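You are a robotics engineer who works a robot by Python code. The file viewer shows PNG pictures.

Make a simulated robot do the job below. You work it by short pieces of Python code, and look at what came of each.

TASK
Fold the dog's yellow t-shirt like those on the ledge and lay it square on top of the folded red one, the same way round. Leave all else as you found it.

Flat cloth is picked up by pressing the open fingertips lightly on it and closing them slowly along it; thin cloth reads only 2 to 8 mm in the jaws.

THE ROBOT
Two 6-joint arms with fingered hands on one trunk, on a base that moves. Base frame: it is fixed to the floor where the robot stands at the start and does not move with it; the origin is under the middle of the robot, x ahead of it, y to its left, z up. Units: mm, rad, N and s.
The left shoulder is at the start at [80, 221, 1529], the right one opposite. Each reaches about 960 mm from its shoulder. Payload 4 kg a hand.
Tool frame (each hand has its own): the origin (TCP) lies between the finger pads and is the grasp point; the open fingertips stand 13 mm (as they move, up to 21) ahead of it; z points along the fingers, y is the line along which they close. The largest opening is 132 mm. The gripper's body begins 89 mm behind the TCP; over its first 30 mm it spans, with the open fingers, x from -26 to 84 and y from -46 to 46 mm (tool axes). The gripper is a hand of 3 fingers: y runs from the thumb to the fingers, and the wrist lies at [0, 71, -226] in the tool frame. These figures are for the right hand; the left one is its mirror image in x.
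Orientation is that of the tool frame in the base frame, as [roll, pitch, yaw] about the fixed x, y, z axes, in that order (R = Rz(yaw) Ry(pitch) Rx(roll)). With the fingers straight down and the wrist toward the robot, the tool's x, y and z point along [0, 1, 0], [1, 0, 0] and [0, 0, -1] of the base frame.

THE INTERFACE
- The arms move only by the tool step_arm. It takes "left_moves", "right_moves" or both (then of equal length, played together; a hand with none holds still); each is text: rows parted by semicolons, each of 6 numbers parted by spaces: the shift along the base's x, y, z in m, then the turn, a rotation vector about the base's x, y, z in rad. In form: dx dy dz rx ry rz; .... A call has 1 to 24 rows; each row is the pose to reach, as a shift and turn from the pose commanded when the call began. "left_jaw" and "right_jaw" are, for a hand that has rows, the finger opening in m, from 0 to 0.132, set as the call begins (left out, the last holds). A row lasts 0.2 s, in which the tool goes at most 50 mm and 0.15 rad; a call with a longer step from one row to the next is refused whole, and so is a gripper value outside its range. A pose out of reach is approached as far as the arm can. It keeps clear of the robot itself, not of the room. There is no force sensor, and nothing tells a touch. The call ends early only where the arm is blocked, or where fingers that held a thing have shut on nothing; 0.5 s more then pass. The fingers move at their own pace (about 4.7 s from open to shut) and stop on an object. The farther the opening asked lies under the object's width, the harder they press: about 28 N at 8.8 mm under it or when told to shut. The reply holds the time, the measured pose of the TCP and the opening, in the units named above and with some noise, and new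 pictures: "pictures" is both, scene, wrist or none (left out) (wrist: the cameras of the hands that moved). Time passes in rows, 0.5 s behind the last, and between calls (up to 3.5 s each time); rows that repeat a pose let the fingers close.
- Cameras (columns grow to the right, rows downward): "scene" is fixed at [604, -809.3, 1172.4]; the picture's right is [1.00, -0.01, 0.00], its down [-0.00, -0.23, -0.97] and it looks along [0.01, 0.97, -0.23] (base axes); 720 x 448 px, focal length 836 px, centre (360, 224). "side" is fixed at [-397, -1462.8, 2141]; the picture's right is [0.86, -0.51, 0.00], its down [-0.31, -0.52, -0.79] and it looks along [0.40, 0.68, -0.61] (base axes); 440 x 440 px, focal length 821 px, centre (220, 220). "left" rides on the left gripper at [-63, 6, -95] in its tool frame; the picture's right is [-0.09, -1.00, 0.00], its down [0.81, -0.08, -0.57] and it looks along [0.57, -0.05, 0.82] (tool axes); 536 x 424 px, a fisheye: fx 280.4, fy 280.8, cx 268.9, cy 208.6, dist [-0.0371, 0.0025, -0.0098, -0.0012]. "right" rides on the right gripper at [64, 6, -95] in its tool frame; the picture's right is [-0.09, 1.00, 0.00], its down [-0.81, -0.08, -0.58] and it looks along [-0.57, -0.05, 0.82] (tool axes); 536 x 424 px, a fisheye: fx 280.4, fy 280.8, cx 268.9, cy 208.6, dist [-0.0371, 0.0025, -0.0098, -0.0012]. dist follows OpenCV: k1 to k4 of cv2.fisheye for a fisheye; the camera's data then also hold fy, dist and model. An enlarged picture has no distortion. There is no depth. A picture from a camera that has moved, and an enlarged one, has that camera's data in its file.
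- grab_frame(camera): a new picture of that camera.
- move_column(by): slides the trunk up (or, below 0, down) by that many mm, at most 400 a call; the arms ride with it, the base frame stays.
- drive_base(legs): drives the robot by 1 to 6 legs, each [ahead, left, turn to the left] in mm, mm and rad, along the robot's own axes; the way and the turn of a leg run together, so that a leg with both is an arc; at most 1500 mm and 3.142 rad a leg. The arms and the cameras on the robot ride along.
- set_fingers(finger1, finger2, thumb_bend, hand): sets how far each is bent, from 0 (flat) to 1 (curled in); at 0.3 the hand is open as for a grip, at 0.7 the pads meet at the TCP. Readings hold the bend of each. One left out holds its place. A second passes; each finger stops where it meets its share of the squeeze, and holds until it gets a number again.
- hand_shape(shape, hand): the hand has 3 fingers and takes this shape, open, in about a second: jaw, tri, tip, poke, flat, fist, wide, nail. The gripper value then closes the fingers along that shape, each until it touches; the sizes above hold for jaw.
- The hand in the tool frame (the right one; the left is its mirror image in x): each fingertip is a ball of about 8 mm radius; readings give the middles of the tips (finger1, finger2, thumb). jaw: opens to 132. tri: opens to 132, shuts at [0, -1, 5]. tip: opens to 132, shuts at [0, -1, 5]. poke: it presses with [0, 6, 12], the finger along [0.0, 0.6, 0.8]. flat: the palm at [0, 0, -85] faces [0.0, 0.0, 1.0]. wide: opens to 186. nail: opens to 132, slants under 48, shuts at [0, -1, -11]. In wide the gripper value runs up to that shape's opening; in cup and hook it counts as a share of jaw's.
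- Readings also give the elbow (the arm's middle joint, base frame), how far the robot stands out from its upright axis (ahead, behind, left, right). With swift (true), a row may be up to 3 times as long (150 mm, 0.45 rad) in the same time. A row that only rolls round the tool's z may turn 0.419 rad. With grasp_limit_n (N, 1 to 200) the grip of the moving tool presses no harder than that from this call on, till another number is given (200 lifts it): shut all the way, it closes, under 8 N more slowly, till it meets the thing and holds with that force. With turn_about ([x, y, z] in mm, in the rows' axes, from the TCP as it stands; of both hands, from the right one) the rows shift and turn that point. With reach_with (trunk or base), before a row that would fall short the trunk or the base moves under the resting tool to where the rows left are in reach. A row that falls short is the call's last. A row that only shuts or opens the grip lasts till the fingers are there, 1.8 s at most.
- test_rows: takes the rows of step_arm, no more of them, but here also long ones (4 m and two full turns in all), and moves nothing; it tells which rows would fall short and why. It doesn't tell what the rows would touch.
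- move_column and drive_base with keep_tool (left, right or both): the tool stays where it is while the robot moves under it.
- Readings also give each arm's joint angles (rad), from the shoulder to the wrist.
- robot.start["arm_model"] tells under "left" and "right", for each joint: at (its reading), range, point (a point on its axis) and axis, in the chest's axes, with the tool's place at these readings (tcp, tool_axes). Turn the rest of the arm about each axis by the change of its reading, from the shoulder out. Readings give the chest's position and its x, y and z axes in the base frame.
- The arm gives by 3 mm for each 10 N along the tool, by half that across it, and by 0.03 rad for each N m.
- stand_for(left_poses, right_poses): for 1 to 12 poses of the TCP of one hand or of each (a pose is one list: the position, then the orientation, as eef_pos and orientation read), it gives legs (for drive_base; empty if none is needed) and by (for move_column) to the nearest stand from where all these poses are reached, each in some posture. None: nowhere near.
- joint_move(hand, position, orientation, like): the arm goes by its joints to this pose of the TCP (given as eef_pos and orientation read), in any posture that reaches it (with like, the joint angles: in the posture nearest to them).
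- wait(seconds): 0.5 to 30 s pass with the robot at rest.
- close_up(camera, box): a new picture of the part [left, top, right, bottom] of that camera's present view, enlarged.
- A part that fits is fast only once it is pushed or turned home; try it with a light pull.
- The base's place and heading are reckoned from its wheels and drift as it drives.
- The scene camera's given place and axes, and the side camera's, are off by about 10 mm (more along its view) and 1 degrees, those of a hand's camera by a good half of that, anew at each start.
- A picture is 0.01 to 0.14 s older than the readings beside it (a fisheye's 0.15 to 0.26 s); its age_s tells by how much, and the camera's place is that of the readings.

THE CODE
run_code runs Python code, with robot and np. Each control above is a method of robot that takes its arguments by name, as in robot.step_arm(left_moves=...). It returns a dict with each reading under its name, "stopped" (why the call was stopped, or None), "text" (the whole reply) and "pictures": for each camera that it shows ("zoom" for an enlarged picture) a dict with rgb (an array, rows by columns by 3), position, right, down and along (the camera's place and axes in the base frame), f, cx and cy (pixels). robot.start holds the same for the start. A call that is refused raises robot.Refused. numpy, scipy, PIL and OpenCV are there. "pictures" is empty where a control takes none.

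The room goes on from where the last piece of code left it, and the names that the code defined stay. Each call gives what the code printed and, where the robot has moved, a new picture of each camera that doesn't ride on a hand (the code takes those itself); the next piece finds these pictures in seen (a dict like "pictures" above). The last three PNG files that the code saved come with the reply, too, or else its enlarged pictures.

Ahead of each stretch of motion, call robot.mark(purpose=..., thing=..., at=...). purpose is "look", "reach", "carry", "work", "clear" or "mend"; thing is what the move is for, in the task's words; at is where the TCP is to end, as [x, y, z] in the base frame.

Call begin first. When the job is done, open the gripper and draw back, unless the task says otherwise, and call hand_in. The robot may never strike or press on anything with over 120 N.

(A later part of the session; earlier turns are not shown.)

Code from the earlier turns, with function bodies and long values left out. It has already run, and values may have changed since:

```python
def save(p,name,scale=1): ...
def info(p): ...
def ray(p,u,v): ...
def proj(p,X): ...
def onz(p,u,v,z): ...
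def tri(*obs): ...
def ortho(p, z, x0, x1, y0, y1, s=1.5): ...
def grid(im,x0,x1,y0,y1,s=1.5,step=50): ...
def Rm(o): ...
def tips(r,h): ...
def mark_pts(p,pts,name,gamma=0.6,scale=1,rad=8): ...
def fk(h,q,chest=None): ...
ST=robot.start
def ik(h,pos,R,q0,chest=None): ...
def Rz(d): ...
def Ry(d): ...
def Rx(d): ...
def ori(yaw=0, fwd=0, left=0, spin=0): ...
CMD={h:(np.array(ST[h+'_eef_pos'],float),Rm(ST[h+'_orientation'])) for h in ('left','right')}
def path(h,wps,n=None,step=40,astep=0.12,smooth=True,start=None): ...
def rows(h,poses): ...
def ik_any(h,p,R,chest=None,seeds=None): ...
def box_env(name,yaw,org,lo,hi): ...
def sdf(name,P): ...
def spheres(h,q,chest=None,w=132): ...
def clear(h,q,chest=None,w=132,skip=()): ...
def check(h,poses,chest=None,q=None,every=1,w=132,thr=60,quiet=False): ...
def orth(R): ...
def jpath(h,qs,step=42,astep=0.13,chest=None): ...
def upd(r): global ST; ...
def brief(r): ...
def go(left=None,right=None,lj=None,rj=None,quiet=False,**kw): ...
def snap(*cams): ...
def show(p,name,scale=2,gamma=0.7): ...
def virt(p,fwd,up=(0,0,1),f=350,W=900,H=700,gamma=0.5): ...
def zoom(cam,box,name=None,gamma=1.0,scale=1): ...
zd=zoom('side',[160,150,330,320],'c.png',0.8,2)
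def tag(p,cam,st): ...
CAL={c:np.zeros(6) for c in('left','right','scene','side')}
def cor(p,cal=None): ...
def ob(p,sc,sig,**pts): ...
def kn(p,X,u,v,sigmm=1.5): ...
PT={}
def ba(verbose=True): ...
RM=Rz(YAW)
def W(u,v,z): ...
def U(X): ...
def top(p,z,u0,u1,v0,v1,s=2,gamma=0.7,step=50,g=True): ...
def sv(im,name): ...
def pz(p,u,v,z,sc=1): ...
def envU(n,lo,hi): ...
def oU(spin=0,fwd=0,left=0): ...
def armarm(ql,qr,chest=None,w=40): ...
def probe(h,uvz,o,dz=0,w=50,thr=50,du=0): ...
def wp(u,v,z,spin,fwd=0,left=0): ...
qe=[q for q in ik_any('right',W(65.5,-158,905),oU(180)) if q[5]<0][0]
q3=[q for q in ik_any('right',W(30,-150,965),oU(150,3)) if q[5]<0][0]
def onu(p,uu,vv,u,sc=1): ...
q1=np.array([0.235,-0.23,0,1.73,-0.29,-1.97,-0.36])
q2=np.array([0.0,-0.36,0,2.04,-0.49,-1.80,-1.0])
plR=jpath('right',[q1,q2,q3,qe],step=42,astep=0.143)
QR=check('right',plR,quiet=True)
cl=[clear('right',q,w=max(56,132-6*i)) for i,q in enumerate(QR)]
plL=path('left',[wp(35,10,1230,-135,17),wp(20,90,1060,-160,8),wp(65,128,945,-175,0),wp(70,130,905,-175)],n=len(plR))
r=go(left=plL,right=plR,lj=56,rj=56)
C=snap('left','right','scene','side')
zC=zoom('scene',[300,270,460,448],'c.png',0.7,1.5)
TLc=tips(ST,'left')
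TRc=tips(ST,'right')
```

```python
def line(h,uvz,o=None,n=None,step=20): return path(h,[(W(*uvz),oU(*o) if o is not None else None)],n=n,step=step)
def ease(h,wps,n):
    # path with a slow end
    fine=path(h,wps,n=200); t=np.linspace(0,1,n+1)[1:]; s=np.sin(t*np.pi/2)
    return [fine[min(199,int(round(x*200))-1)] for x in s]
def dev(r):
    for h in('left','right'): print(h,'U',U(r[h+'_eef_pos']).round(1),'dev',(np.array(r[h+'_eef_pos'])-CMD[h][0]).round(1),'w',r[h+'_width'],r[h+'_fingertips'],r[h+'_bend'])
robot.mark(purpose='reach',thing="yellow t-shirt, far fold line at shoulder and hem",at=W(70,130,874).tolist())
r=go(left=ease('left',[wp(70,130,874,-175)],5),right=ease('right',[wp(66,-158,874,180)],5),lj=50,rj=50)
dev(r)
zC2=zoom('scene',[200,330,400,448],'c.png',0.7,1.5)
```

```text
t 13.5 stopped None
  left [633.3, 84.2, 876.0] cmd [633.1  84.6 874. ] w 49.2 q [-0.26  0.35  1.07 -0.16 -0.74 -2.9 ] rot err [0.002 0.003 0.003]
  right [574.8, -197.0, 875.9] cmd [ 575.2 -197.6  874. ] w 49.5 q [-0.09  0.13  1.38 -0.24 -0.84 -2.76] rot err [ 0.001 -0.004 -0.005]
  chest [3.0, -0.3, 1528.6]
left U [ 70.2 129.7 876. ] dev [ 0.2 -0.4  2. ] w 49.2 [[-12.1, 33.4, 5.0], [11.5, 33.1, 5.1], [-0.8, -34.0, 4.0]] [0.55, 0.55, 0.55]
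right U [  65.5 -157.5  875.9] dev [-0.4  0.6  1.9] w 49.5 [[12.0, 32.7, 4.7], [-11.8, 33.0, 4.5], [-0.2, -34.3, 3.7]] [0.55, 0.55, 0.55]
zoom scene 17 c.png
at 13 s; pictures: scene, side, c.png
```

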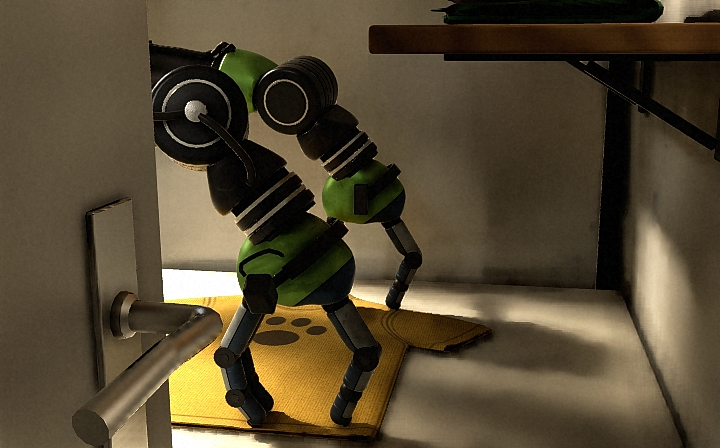

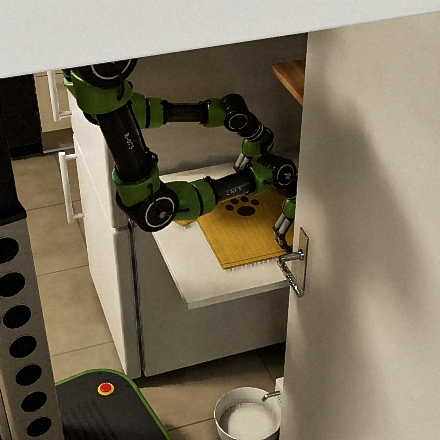

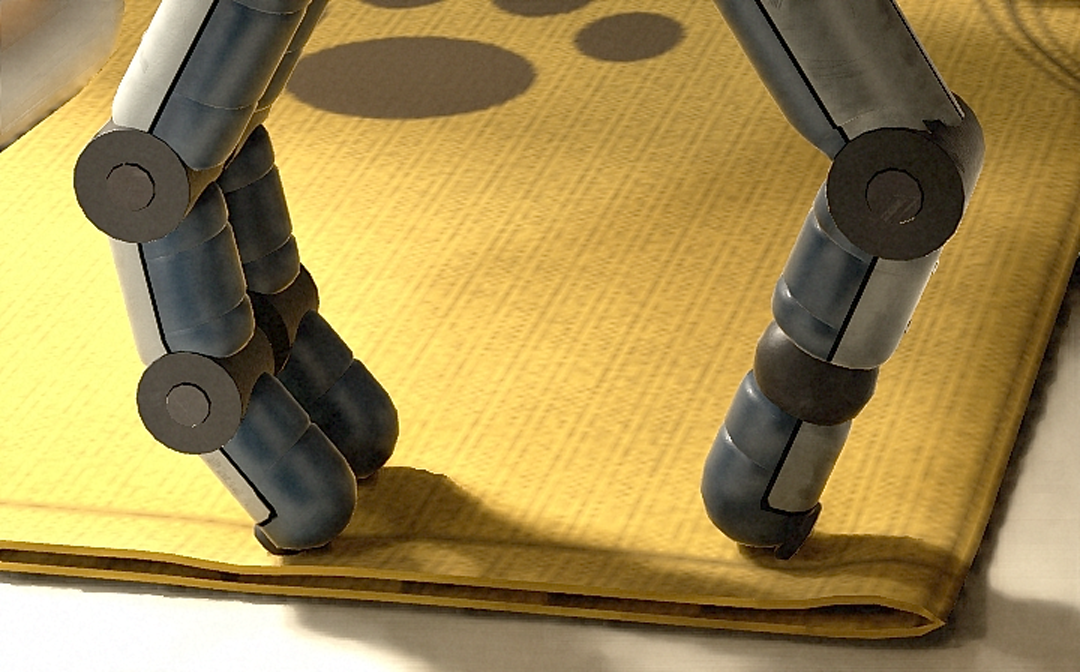

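```python
def hold(h,n=1): return [CMD[h]]*n
robot.mark(purpose='work',thing="pinch the yellow t-shirt on its fold line",at=W(70,130,874).tolist())
r=go(left=hold('left',3),right=hold('right',3),lj=0,rj=0)
dev(r)
zC3=zoom('scene',[200,330,400,448],'c.png',0.7,1.5)
E=snap('left','right'); show(E['left'],'a.png'); show(E['right'],'b.png')
```

```text
t 17.0 stopped None
  left [633.7, 83.5, 875.6] cmd [633.1  84.6 874. ] w 0.0 q [-0.26  0.36  1.06 -0.16 -0.74 -2.89] rot err [0.002 0.001 0.003]
  right [575.3, -196.7, 876.1] cmd [ 575.2 -197.6  874. ] w 0.0 q [-0.09  0.13  1.38 -0.24 -0.84 -2.76] rot err [ 0.001 -0.006 -0.005]
  chest [2.4, -0.3, 1528.5]
left U [ 70.8 129.  875.6] dev [ 0.6 -1.1  1.6] w 0.0 [[-11.2, 7.4, 4.8], [12.0, 6.9, 5.3], [-0.2, -7.5, 2.6]] [0.71, 0.7, 0.71]
right U [  65.9 -157.1  876.1] dev [0.1 0.9 2.1] w 0.0 [[12.5, 5.4, 4.4], [-11.8, 5.7, 5.3], [0.5, -7.0, 3.7]] [0.71, 0.71, 0.7]
zoom scene 18 c.png
snap left 19
snap right 20
at 17 s; pictures: scene, side, c.png, a.png, b.png
```

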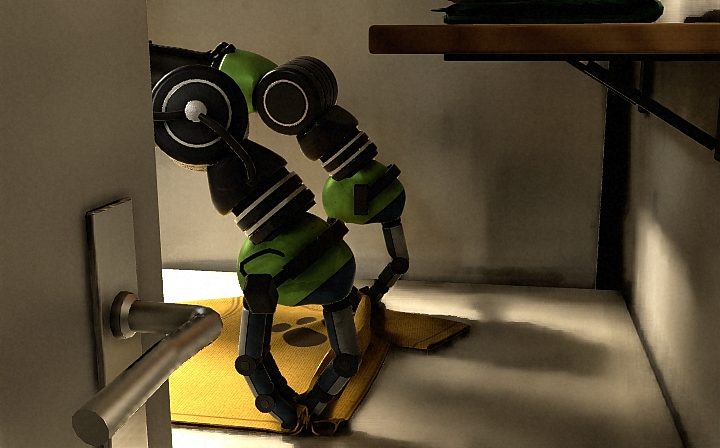

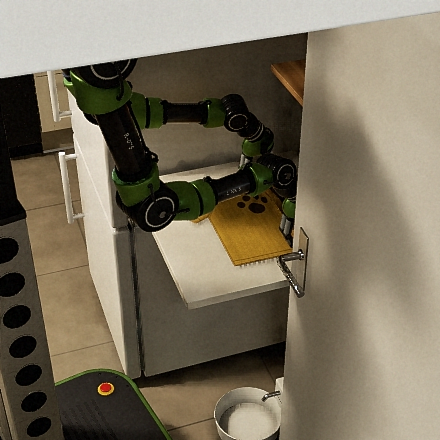

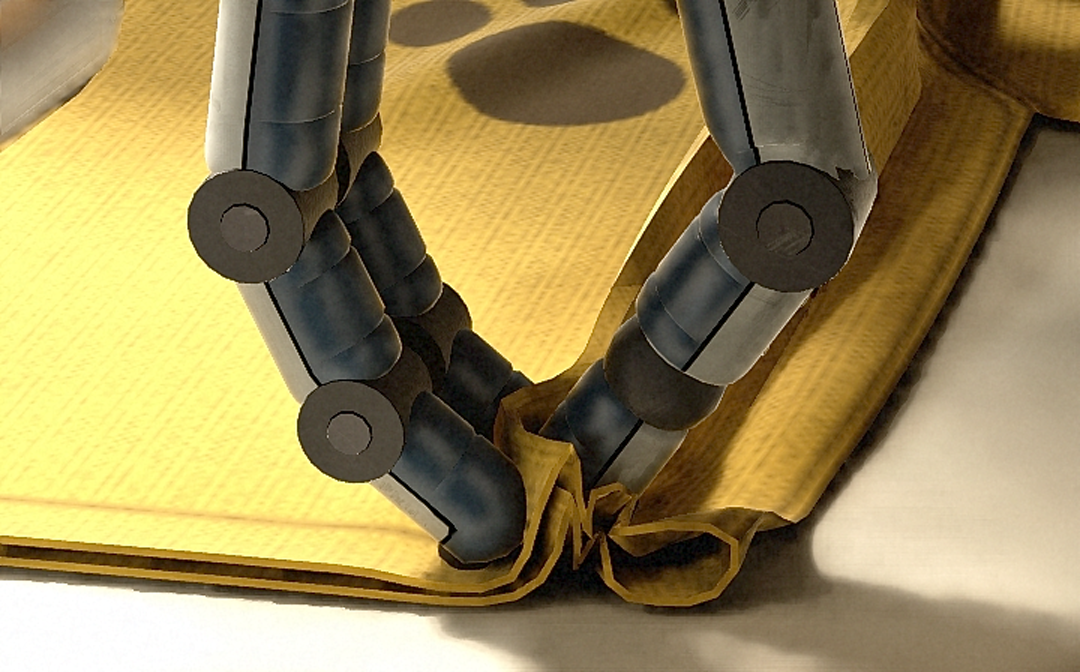

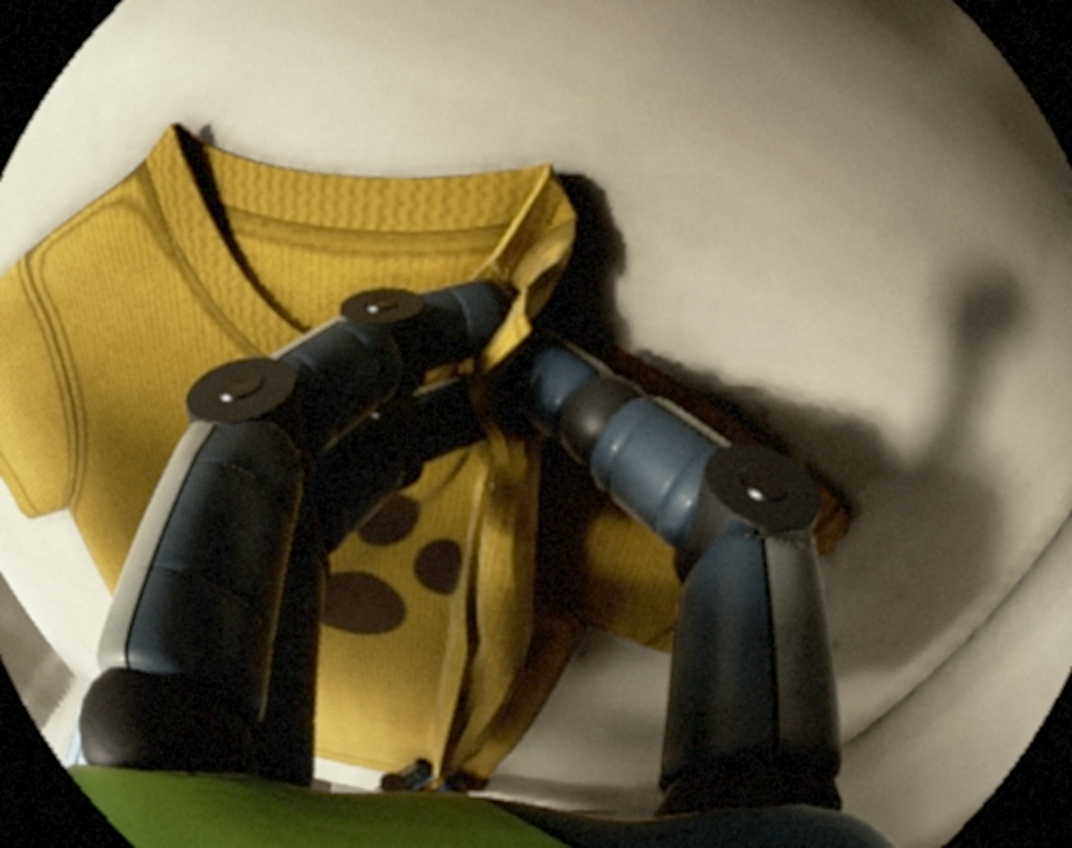

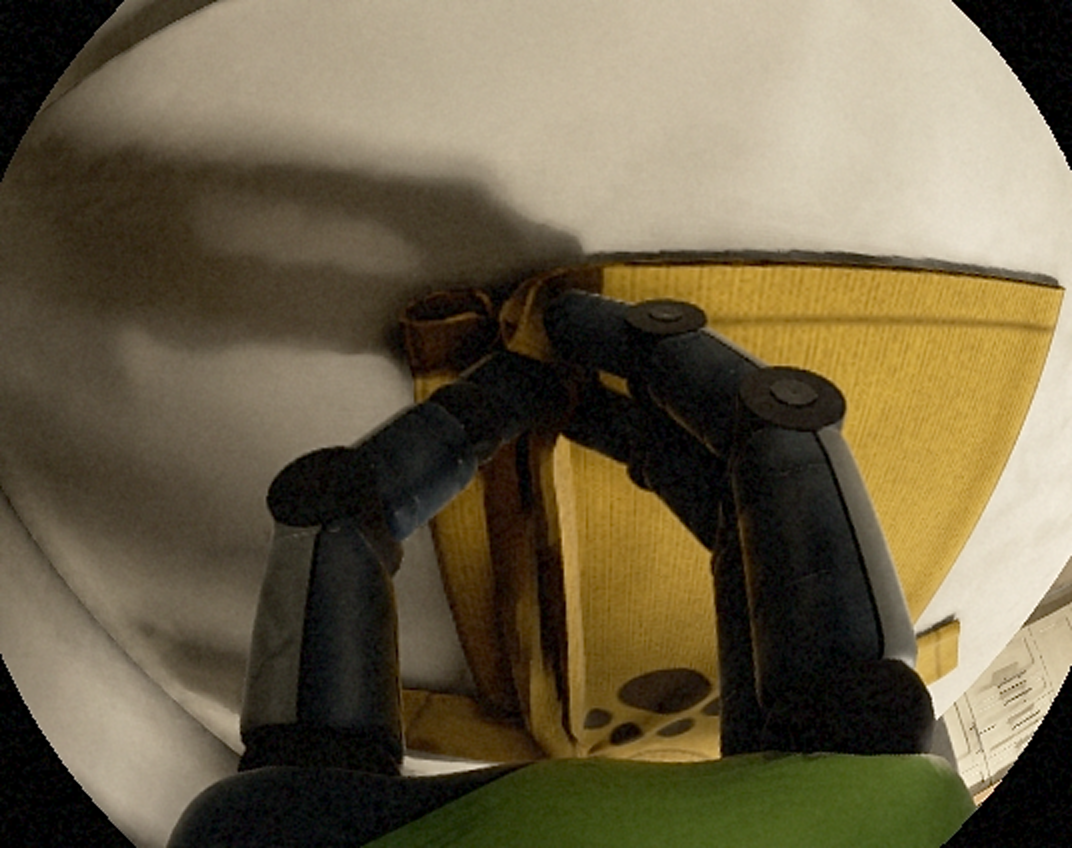

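```python
robot.mark(purpose='work',thing="lift the yellow t-shirt by its fold line",at=W(72,130,985).tolist())
r=go(left=path('left',[wp(72,130,985,-175,7)],n=7),right=path('right',[wp(69,-158,985,180,7)],n=7))
dev(r)
z_=zoom('scene',[150,170,510,448],'c.png',0.7,1.5)
E=snap('left','right'); show(E['left'],'a.png'); show(E['right'],'b.png')
```

```text
t 18.9 stopped None
  left [634.7, 84.0, 983.7] cmd [635.1  84.2 985. ] w 0.0 q [-0.27  0.25  1.51 -0.15 -0.95 -2.93] rot err [0.004 0.005 0.005]
  right [577.3, -197.2, 984.9] cmd [ 578.2 -198.1  985. ] w 0.0 q [-0.11  0.06  1.75 -0.25 -1.03 -2.8 ] rot err [ 0.     0.002 -0.002]
  chest [3.4, -0.4, 1528.4]
left U [ 71.7 129.7 983.7] dev [-0.4 -0.2 -1.3] w 0.0 [[-12.5, 5.5, 4.5], [12.0, 6.9, 5.3], [-0.2, -7.5, 2.6]] [0.71, 0.71, 0.72]
right U [  68.  -157.2  984.9] dev [-0.9  0.9 -0.1] w 0.0 [[12.5, 5.4, 4.4], [-11.8, 5.7, 5.3], [0.5, -7.0, 3.7]] [0.71, 0.71, 0.7]
zoom scene 21 c.png
snap left 22
snap right 23
at 19 s; pictures: scene, side, c.png, a.png, b.png
```

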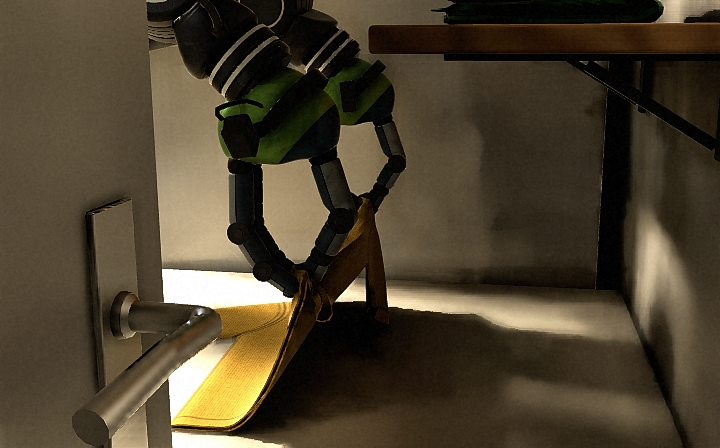

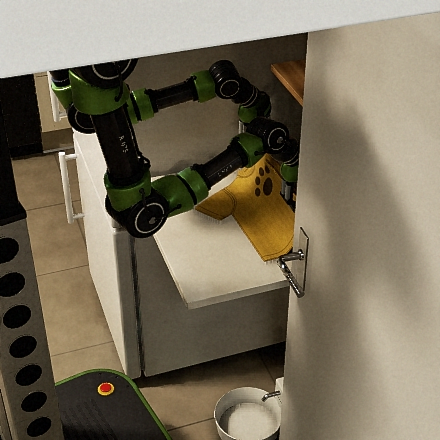

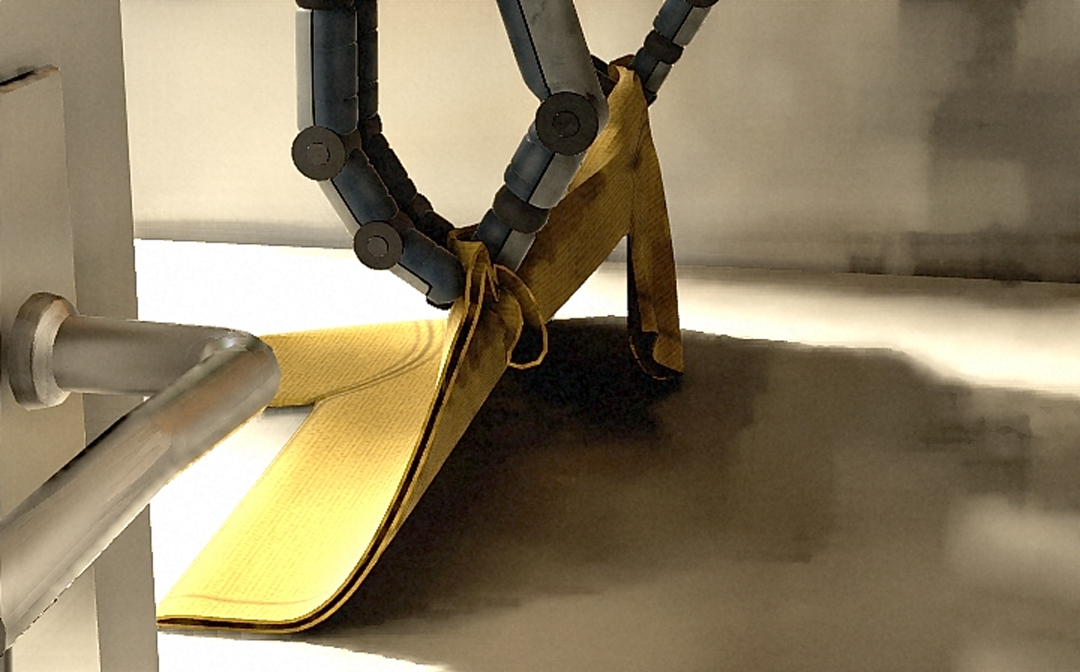

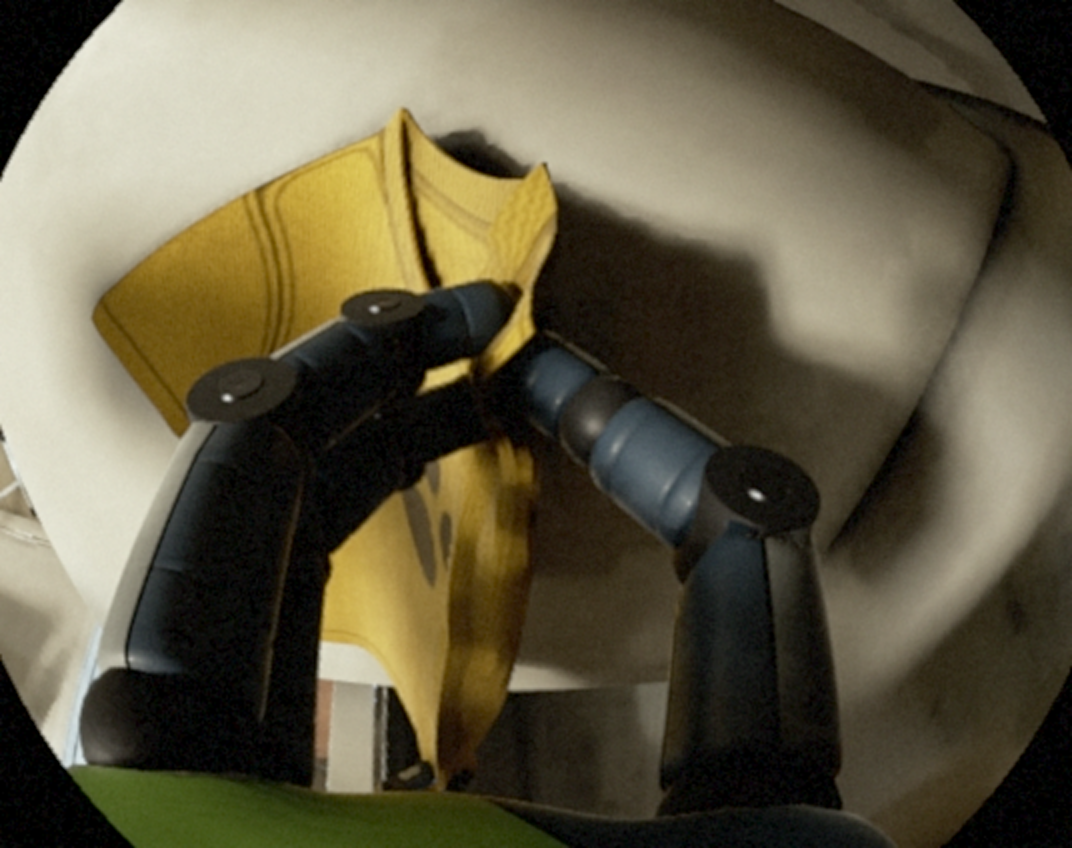

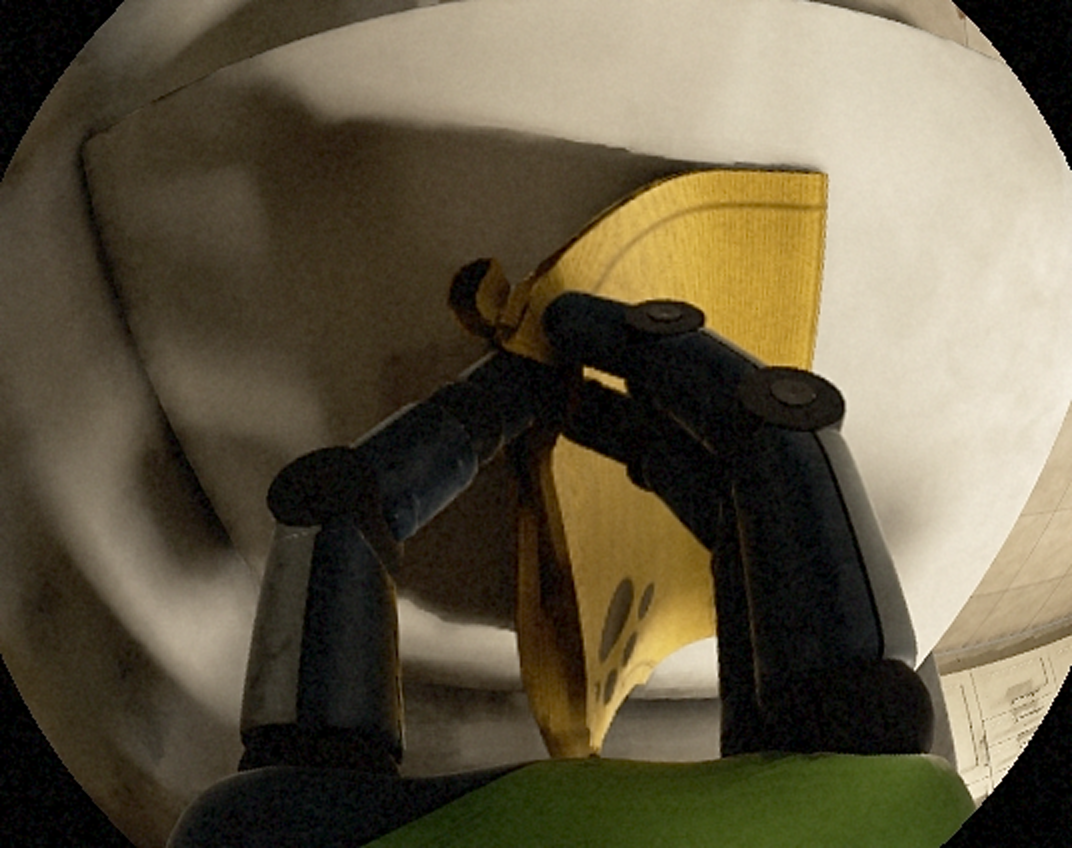

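```python
pl=path('left',[wp(80,130,1142,-175,22)],n=9); pr=path('right',[wp(78,-158,1142,180,22)],n=9)
check('left',pl,w=0,thr=35,every=4); check('right',pr,w=0,thr=35,every=4)
robot.mark(purpose='work',thing="lift the yellow t-shirt till it hangs",at=W(80,130,1142).tolist())
r=go(left=pl,right=pr)
dev(r)
z_=zoom('scene',[130,20,560,448],'c.png',0.7,1.5)
z2_=zoom('side',[150,70,330,300],'b.png',0.7,2)
```

```text
0 [ 636.   84. 1002.] E0 [-0.27  0.25  1.55 -0.14 -0.96 -2.94] {}
4 [ 639.   83. 1072.] E0 [-0.27  0.22  1.75 -0.14 -1.02 -2.95] {'ledge': (15, 'finger')}
8 [ 643.   83. 1142.] E0 [-0.27  0.23  1.91 -0.15 -1.07 -2.96] {'ledge': (13, 'finger')}
0 [ 579. -198. 1002.] E0 [-0.1   0.06  1.79 -0.25 -1.04 -2.81] {}
4 [ 583. -199. 1072.] E0 [-0.12  0.05  1.97 -0.28 -1.1  -2.83] {'ledge': (17, 'finger')}
8 [ 587. -200. 1142.] E0 [-0.13  0.07  2.12 -0.31 -1.15 -2.85] {'ledge': (15, 'finger')}
t 21.8 stopped None
  left [643.0, 82.8, 1140.8] cmd [ 642.9   82.7 1142. ] w 0.0 q [-0.27  0.23  1.92 -0.15 -1.08 -2.96] rot err [-0.001  0.007  0.005]
  right [586.8, -199.1, 1142.1] cmd [ 587.  -199.8 1142. ] w 0.0 q [-0.14  0.06  2.13 -0.32 -1.16 -2.86] rot err [-0.001  0.004  0.001]
  chest [3.5, -0.3, 1528.4]
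left U [  80.   130.1 1140.8] dev [ 0.1  0.1 -1.2] w 0.0 [[-12.5, 5.5, 4.5], [12.0, 6.9, 5.3], [-0.2, -7.5, 2.6]] [0.71, 0.71, 0.72]
right U [  77.7 -157.3 1142.1] dev [-0.2  0.7  0.1] w 0.0 [[12.5, 5.4, 4.4], [-11.8, 5.7, 5.3], [0.5, -7.0, 3.7]] [0.71, 0.71, 0.7]
zoom scene 24 c.png
zoom side 25 b.png
at 24 s; pictures: scene, side, c.png, b.png
```

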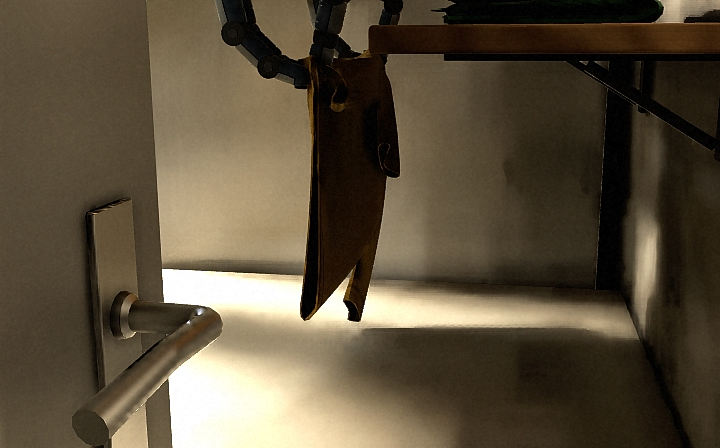

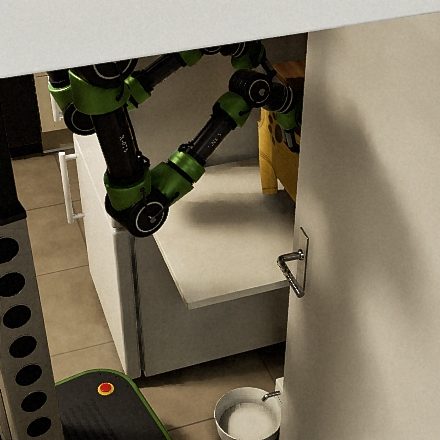

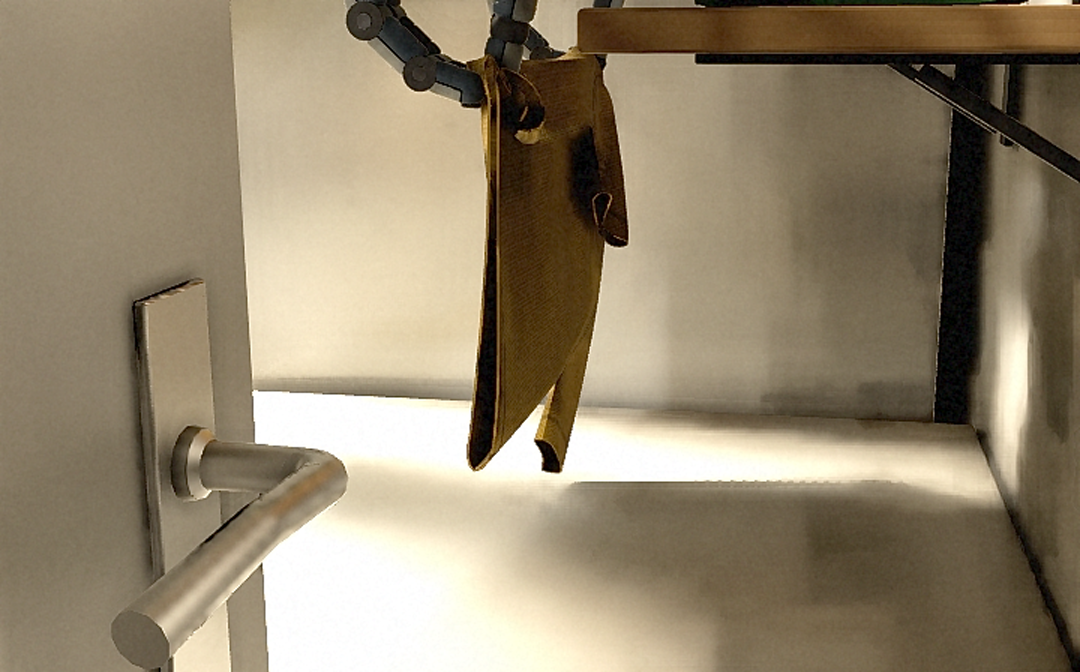

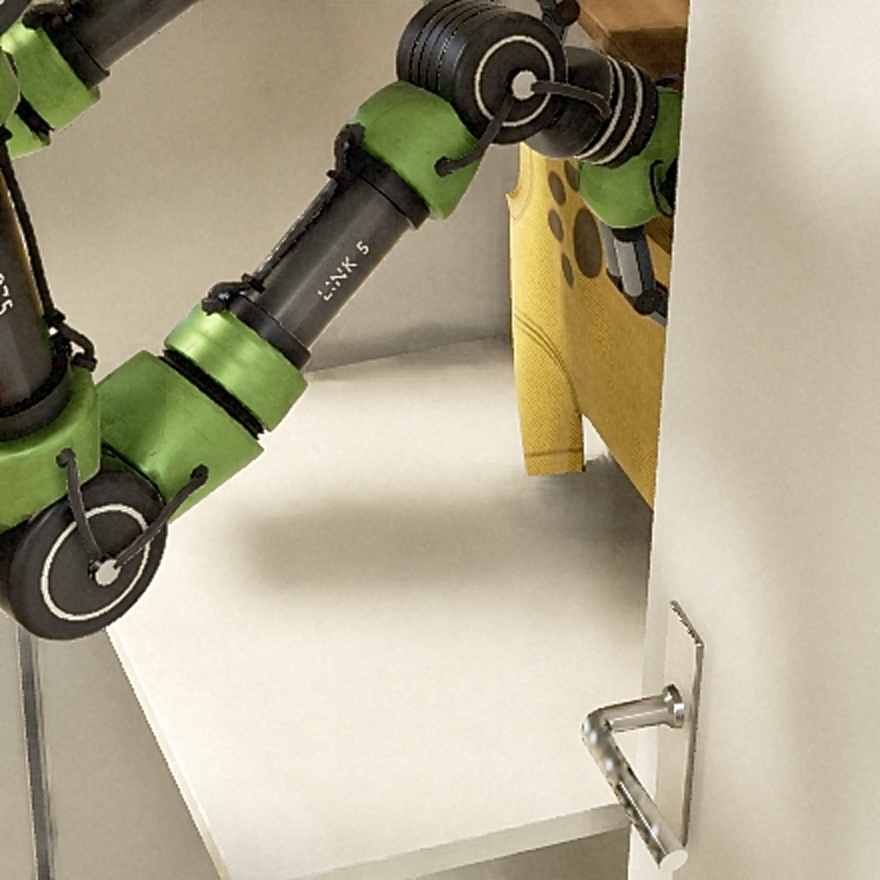

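```python
def onv(p,uu,vv,v,sc=1):
    o,d=ray(cor(p),(uu+.5)/sc-.5,(vv+.5)/sc-.5); o=U(o); d=d@RM; return (o+d*(v-o[1])/d[1]).round(1)
print('sleeve tip',onv(z_,556,470,77,1.5),'hem corner',onv(z_,476,470,-175,1.5))
pl=path('left',[wp(42,130,1118,-175,21),wp(-50,130,1028,-175,20),wp(-150,130,935,-175,20)],n=11)
pr=path('right',[wp(39,-158,1118,180,21),wp(-54,-158,1028,180,20),wp(-154,-158,935,180,20)],n=11)
check('left',pl,w=0,thr=35,every=5); check('right',pr,w=0,thr=35,every=5)
t=robot.test_rows(left_moves=rows('left',pl+[wp(-190,130,905,-175,20),wp(-225,130,893,-175,20)]),right_moves=rows('right',pr+[wp(-194,-158,905,180,20),wp(-229,-158,893,180,20)]))['text'];print(t)
assert 'every row is in reach' in t
robot.mark(purpose='work',thing="lay the yellow t-shirt face down with one side folded in",at=W(-210,130,893).tolist())
r=go(left=pl,right=pr)
dev(r)
E=snap('left','right'); show(E['left'],'a.png'); show(E['right'],'b.png')
z2_=zoom('side',[130,130,330,330],'c.png',0.8,2)
```

```text
sleeve tip [ 70.4  77.  868.6] hem corner [  74.3 -175.   956.5]
0 [ 619.   87. 1127.] E0 [-0.28  0.16  1.96 -0.15 -1.06 -2.96] {'ledge': (33, 'finger')}
5 [ 518.  106. 1031.] E0 [-0.31 -0.17  2.05 -0.21 -0.85 -2.87] {}
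10 [417. 126. 935.] E0 [-0.37 -0.46  1.98 -0.42 -0.53 -2.62] {}
0 [ 563. -195. 1128.] E0 [-0.16 -0.    2.16 -0.33 -1.14 -2.83] {}
5 [ 461. -176. 1032.] E0 [-0.29 -0.34  2.19 -0.52 -0.92 -2.55] {}
10 [ 359. -156.  935.] E0 [-0.58 -0.57  2.05 -0.94 -0.84 -1.95] {}
every row is in reach
left fingertips at the last pose, as now bent (base frame): [[341.0, 152.0, 885.0], [337.0, 128.0, 885.0], [351.0, 139.0, 892.0]]
right fingertips at the last pose, as now bent (base frame): [[279.0, -153.0, 887.0], [283.0, -129.0, 887.0], [293.0, -143.0, 892.0]]
t 27.2 stopped None
  left [417.7, 125.4, 934.0] cmd [417.  125.8 935. ] w 0.0 q [-0.36 -0.45  1.98 -0.42 -0.54 -2.62] rot err [-0.     0.007  0.004]
  right [358.3, -155.9, 935.6] cmd [ 359.1 -156.3  935. ] w 0.0 q [-0.59 -0.58  2.05 -0.95 -0.85 -1.94] rot err [ 0.001 -0.004  0.   ]
  chest [0.6, -0.2, 1528.5]
left U [-149.3  129.7  934. ] dev [ 0.7 -0.4 -1. ] w 0.0 [[-12.5, 5.5, 4.5], [12.0, 6.9, 5.3], [-0.2, -7.5, 2.6]] [0.71, 0.71, 0.72]
right U [-154.9 -157.7  935.6] dev [-0.8  0.4  0.6] w 0.0 [[12.5, 5.4, 4.4], [-11.8, 5.7, 5.3], [0.5, -7.0, 3.7]] [0.71, 0.71, 0.7]
snap left 26
snap right 27
zoom side 28 c.png
at 27 s; pictures: scene, side, a.png, b.png, c.png
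```

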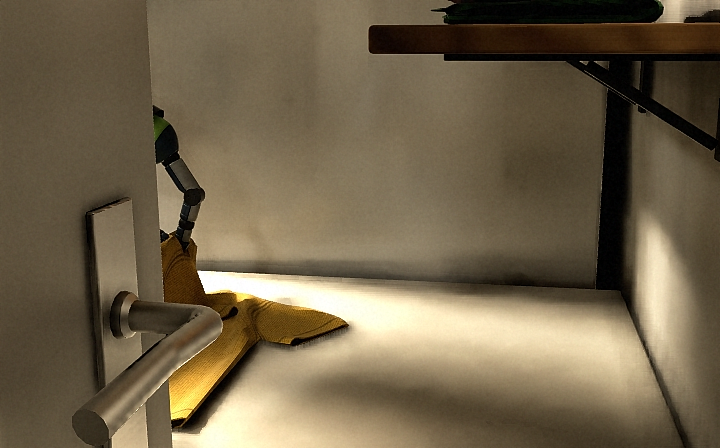

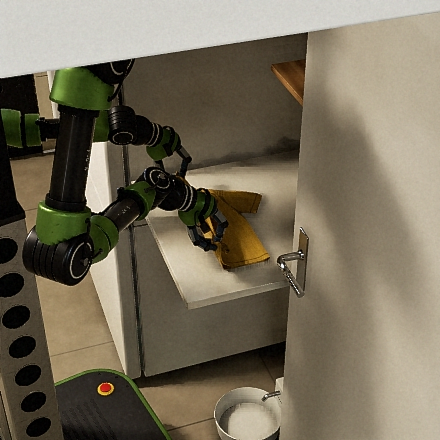

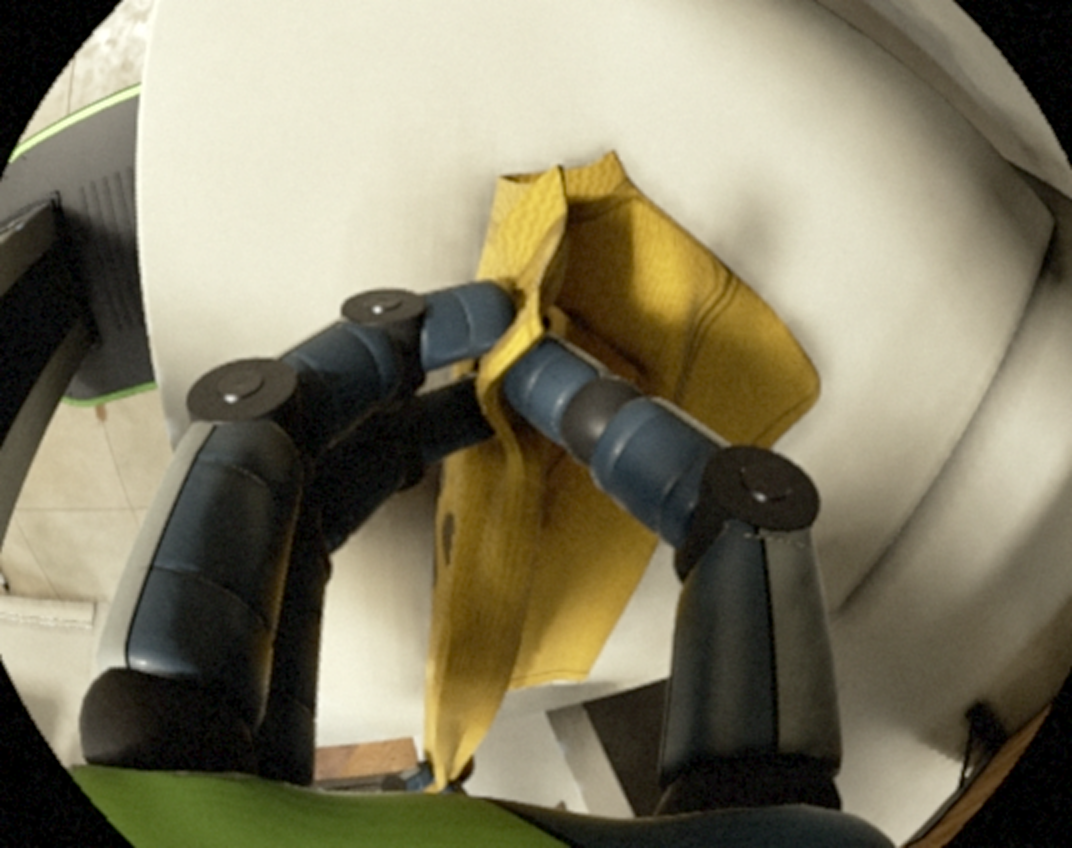

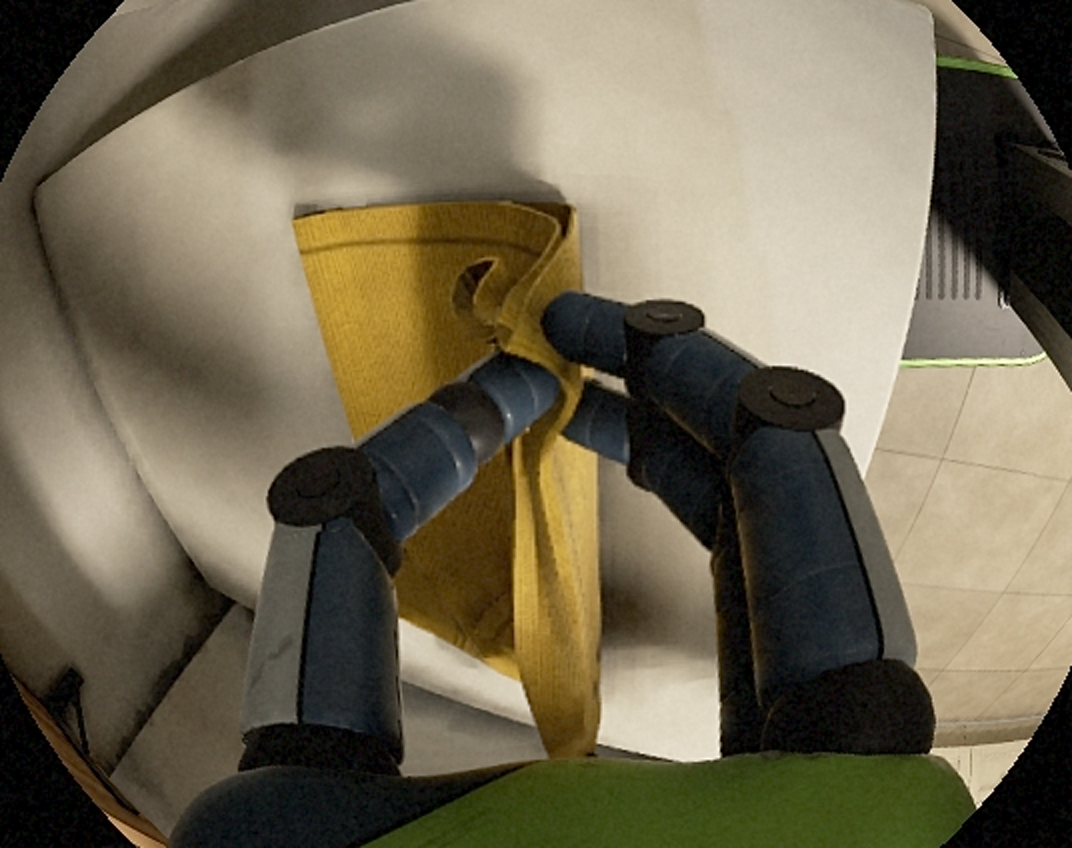

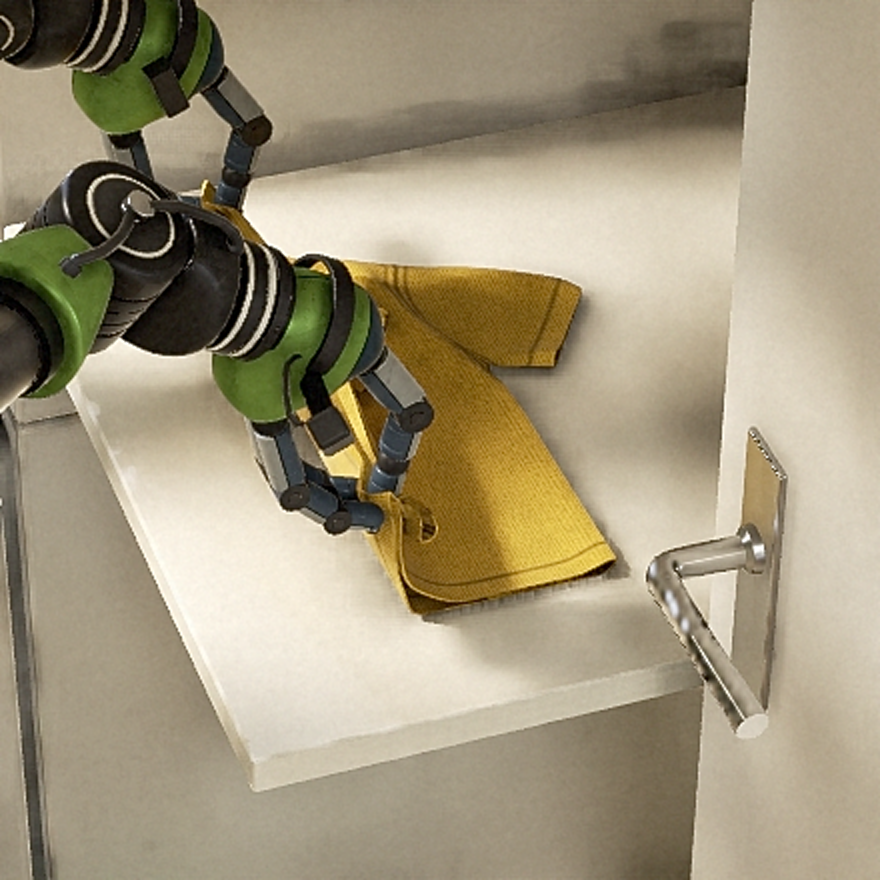

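```python
print('hemB',pz(z2_,615,560,864,2),pz(E['right'],293,219,864,2),'pitB',pz(z2_,490,366,864,2),'slv',pz(z2_,582,288,864,2),pz(z2_,556,366,864,2),'neck',pz(E['left'],613,152,863,2))
sv(np.hstack([top(E['left'],863,-280,120,-230,230,1.7),top(z2_,863,-280,120,-230,230,1.7)]),'a.png')
```

```text
hemB [ -16.6 -175.   864. ] [ -11.7 -180.7  864. ] pitB [-16.9  16.3 864. ] slv [ 64.6  71.6 864. ] [ 19.9   3.  864. ] neck [-98.5 170.5 863. ]
at 27 s; pictures: a.png
```

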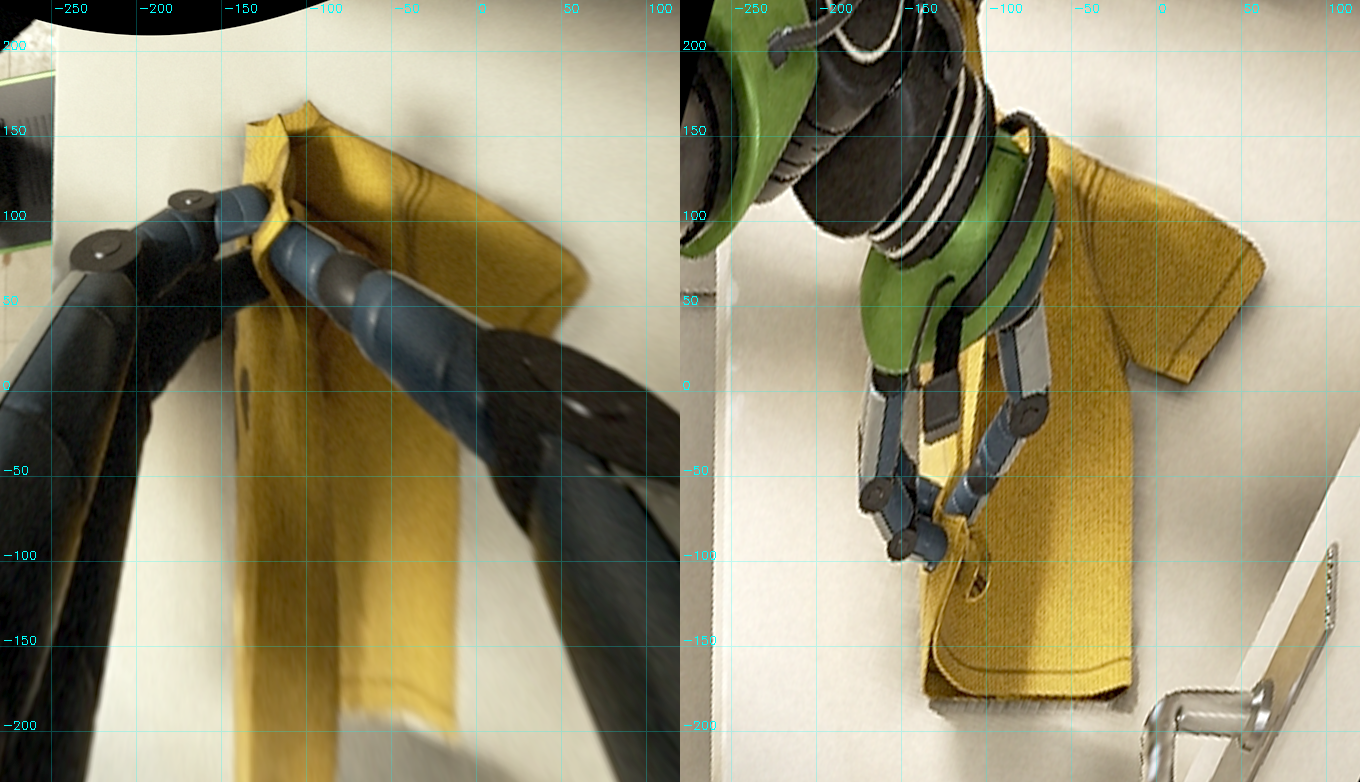

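```python
pl=path('left',[wp(-185,130,903,-175,22),wp(-206,130,888,-175,23)],n=5)
pr=path('right',[wp(-187,-158,903,180,24),wp(-206,-158,888,180,27)],n=5)
check('left',pl,w=40,thr=35,every=2); check('right',pr,w=40,thr=35,every=2)
r=go(left=pl,right=pr)
dev(r)
E=snap('left','right'); show(E['left'],'a.png'); show(E['right'],'b.png')
z2_=zoom('side',[130,150,300,320],'c.png',0.8,2)
```

```text
0 [407. 128. 925.] E0 [-0.37 -0.48  1.96 -0.47 -0.49 -2.56] {}
2 [385. 132. 905.] E0 [-0.4  -0.53  1.92 -0.65 -0.41 -2.37] {'top': (23, 'finger')}
4 [362. 136. 888.] E0 [-0.44 -0.58  1.88 -0.9  -0.36 -2.09] {'top': (6, 'finger')}
0 [ 350. -155.  925.] E0 [-0.63 -0.58  2.01 -1.02 -0.85 -1.84] {}
2 [ 330. -151.  906.] E0 [-0.78 -0.61  1.95 -1.17 -0.93 -1.62] {'top': (23, 'finger')}
4 [ 308. -147.  888.] E0 [-1.   -0.62  1.87 -1.27 -1.1  -1.4 ] {'top': (4, 'finger')}
t 28.8 stopped None
  left [362.1, 136.1, 887.3] cmd [362.  136.3 888. ] w 0.0 q [-0.45 -0.58  1.89 -0.9  -0.37 -2.08] rot err [0.003 0.007 0.006]
  right [307.4, -145.5, 888.4] cmd [ 308.  -146.6  888. ] w 0.0 q [-1.02 -0.62  1.87 -1.26 -1.12 -1.4 ] rot err [0.001 0.004 0.003]
  chest [0.4, -0.2, 1528.5]
left U [-205.9  129.8  887.3] dev [ 0.1 -0.2 -0.7] w 0.0 [[-12.5, 5.5, 4.5], [12.0, 6.9, 5.3], [-0.2, -7.5, 2.6]] [0.71, 0.71, 0.72]
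right U [-206.8 -157.   888.4] dev [-0.6  1.1  0.4] w 0.0 [[12.5, 5.4, 4.4], [-11.8, 5.7, 5.3], [0.5, -7.0, 3.7]] [0.71, 0.71, 0.7]
snap left 29
snap right 30
zoom side 31 c.png
at 29 s; pictures: scene, side, a.png, b.png, c.png
```

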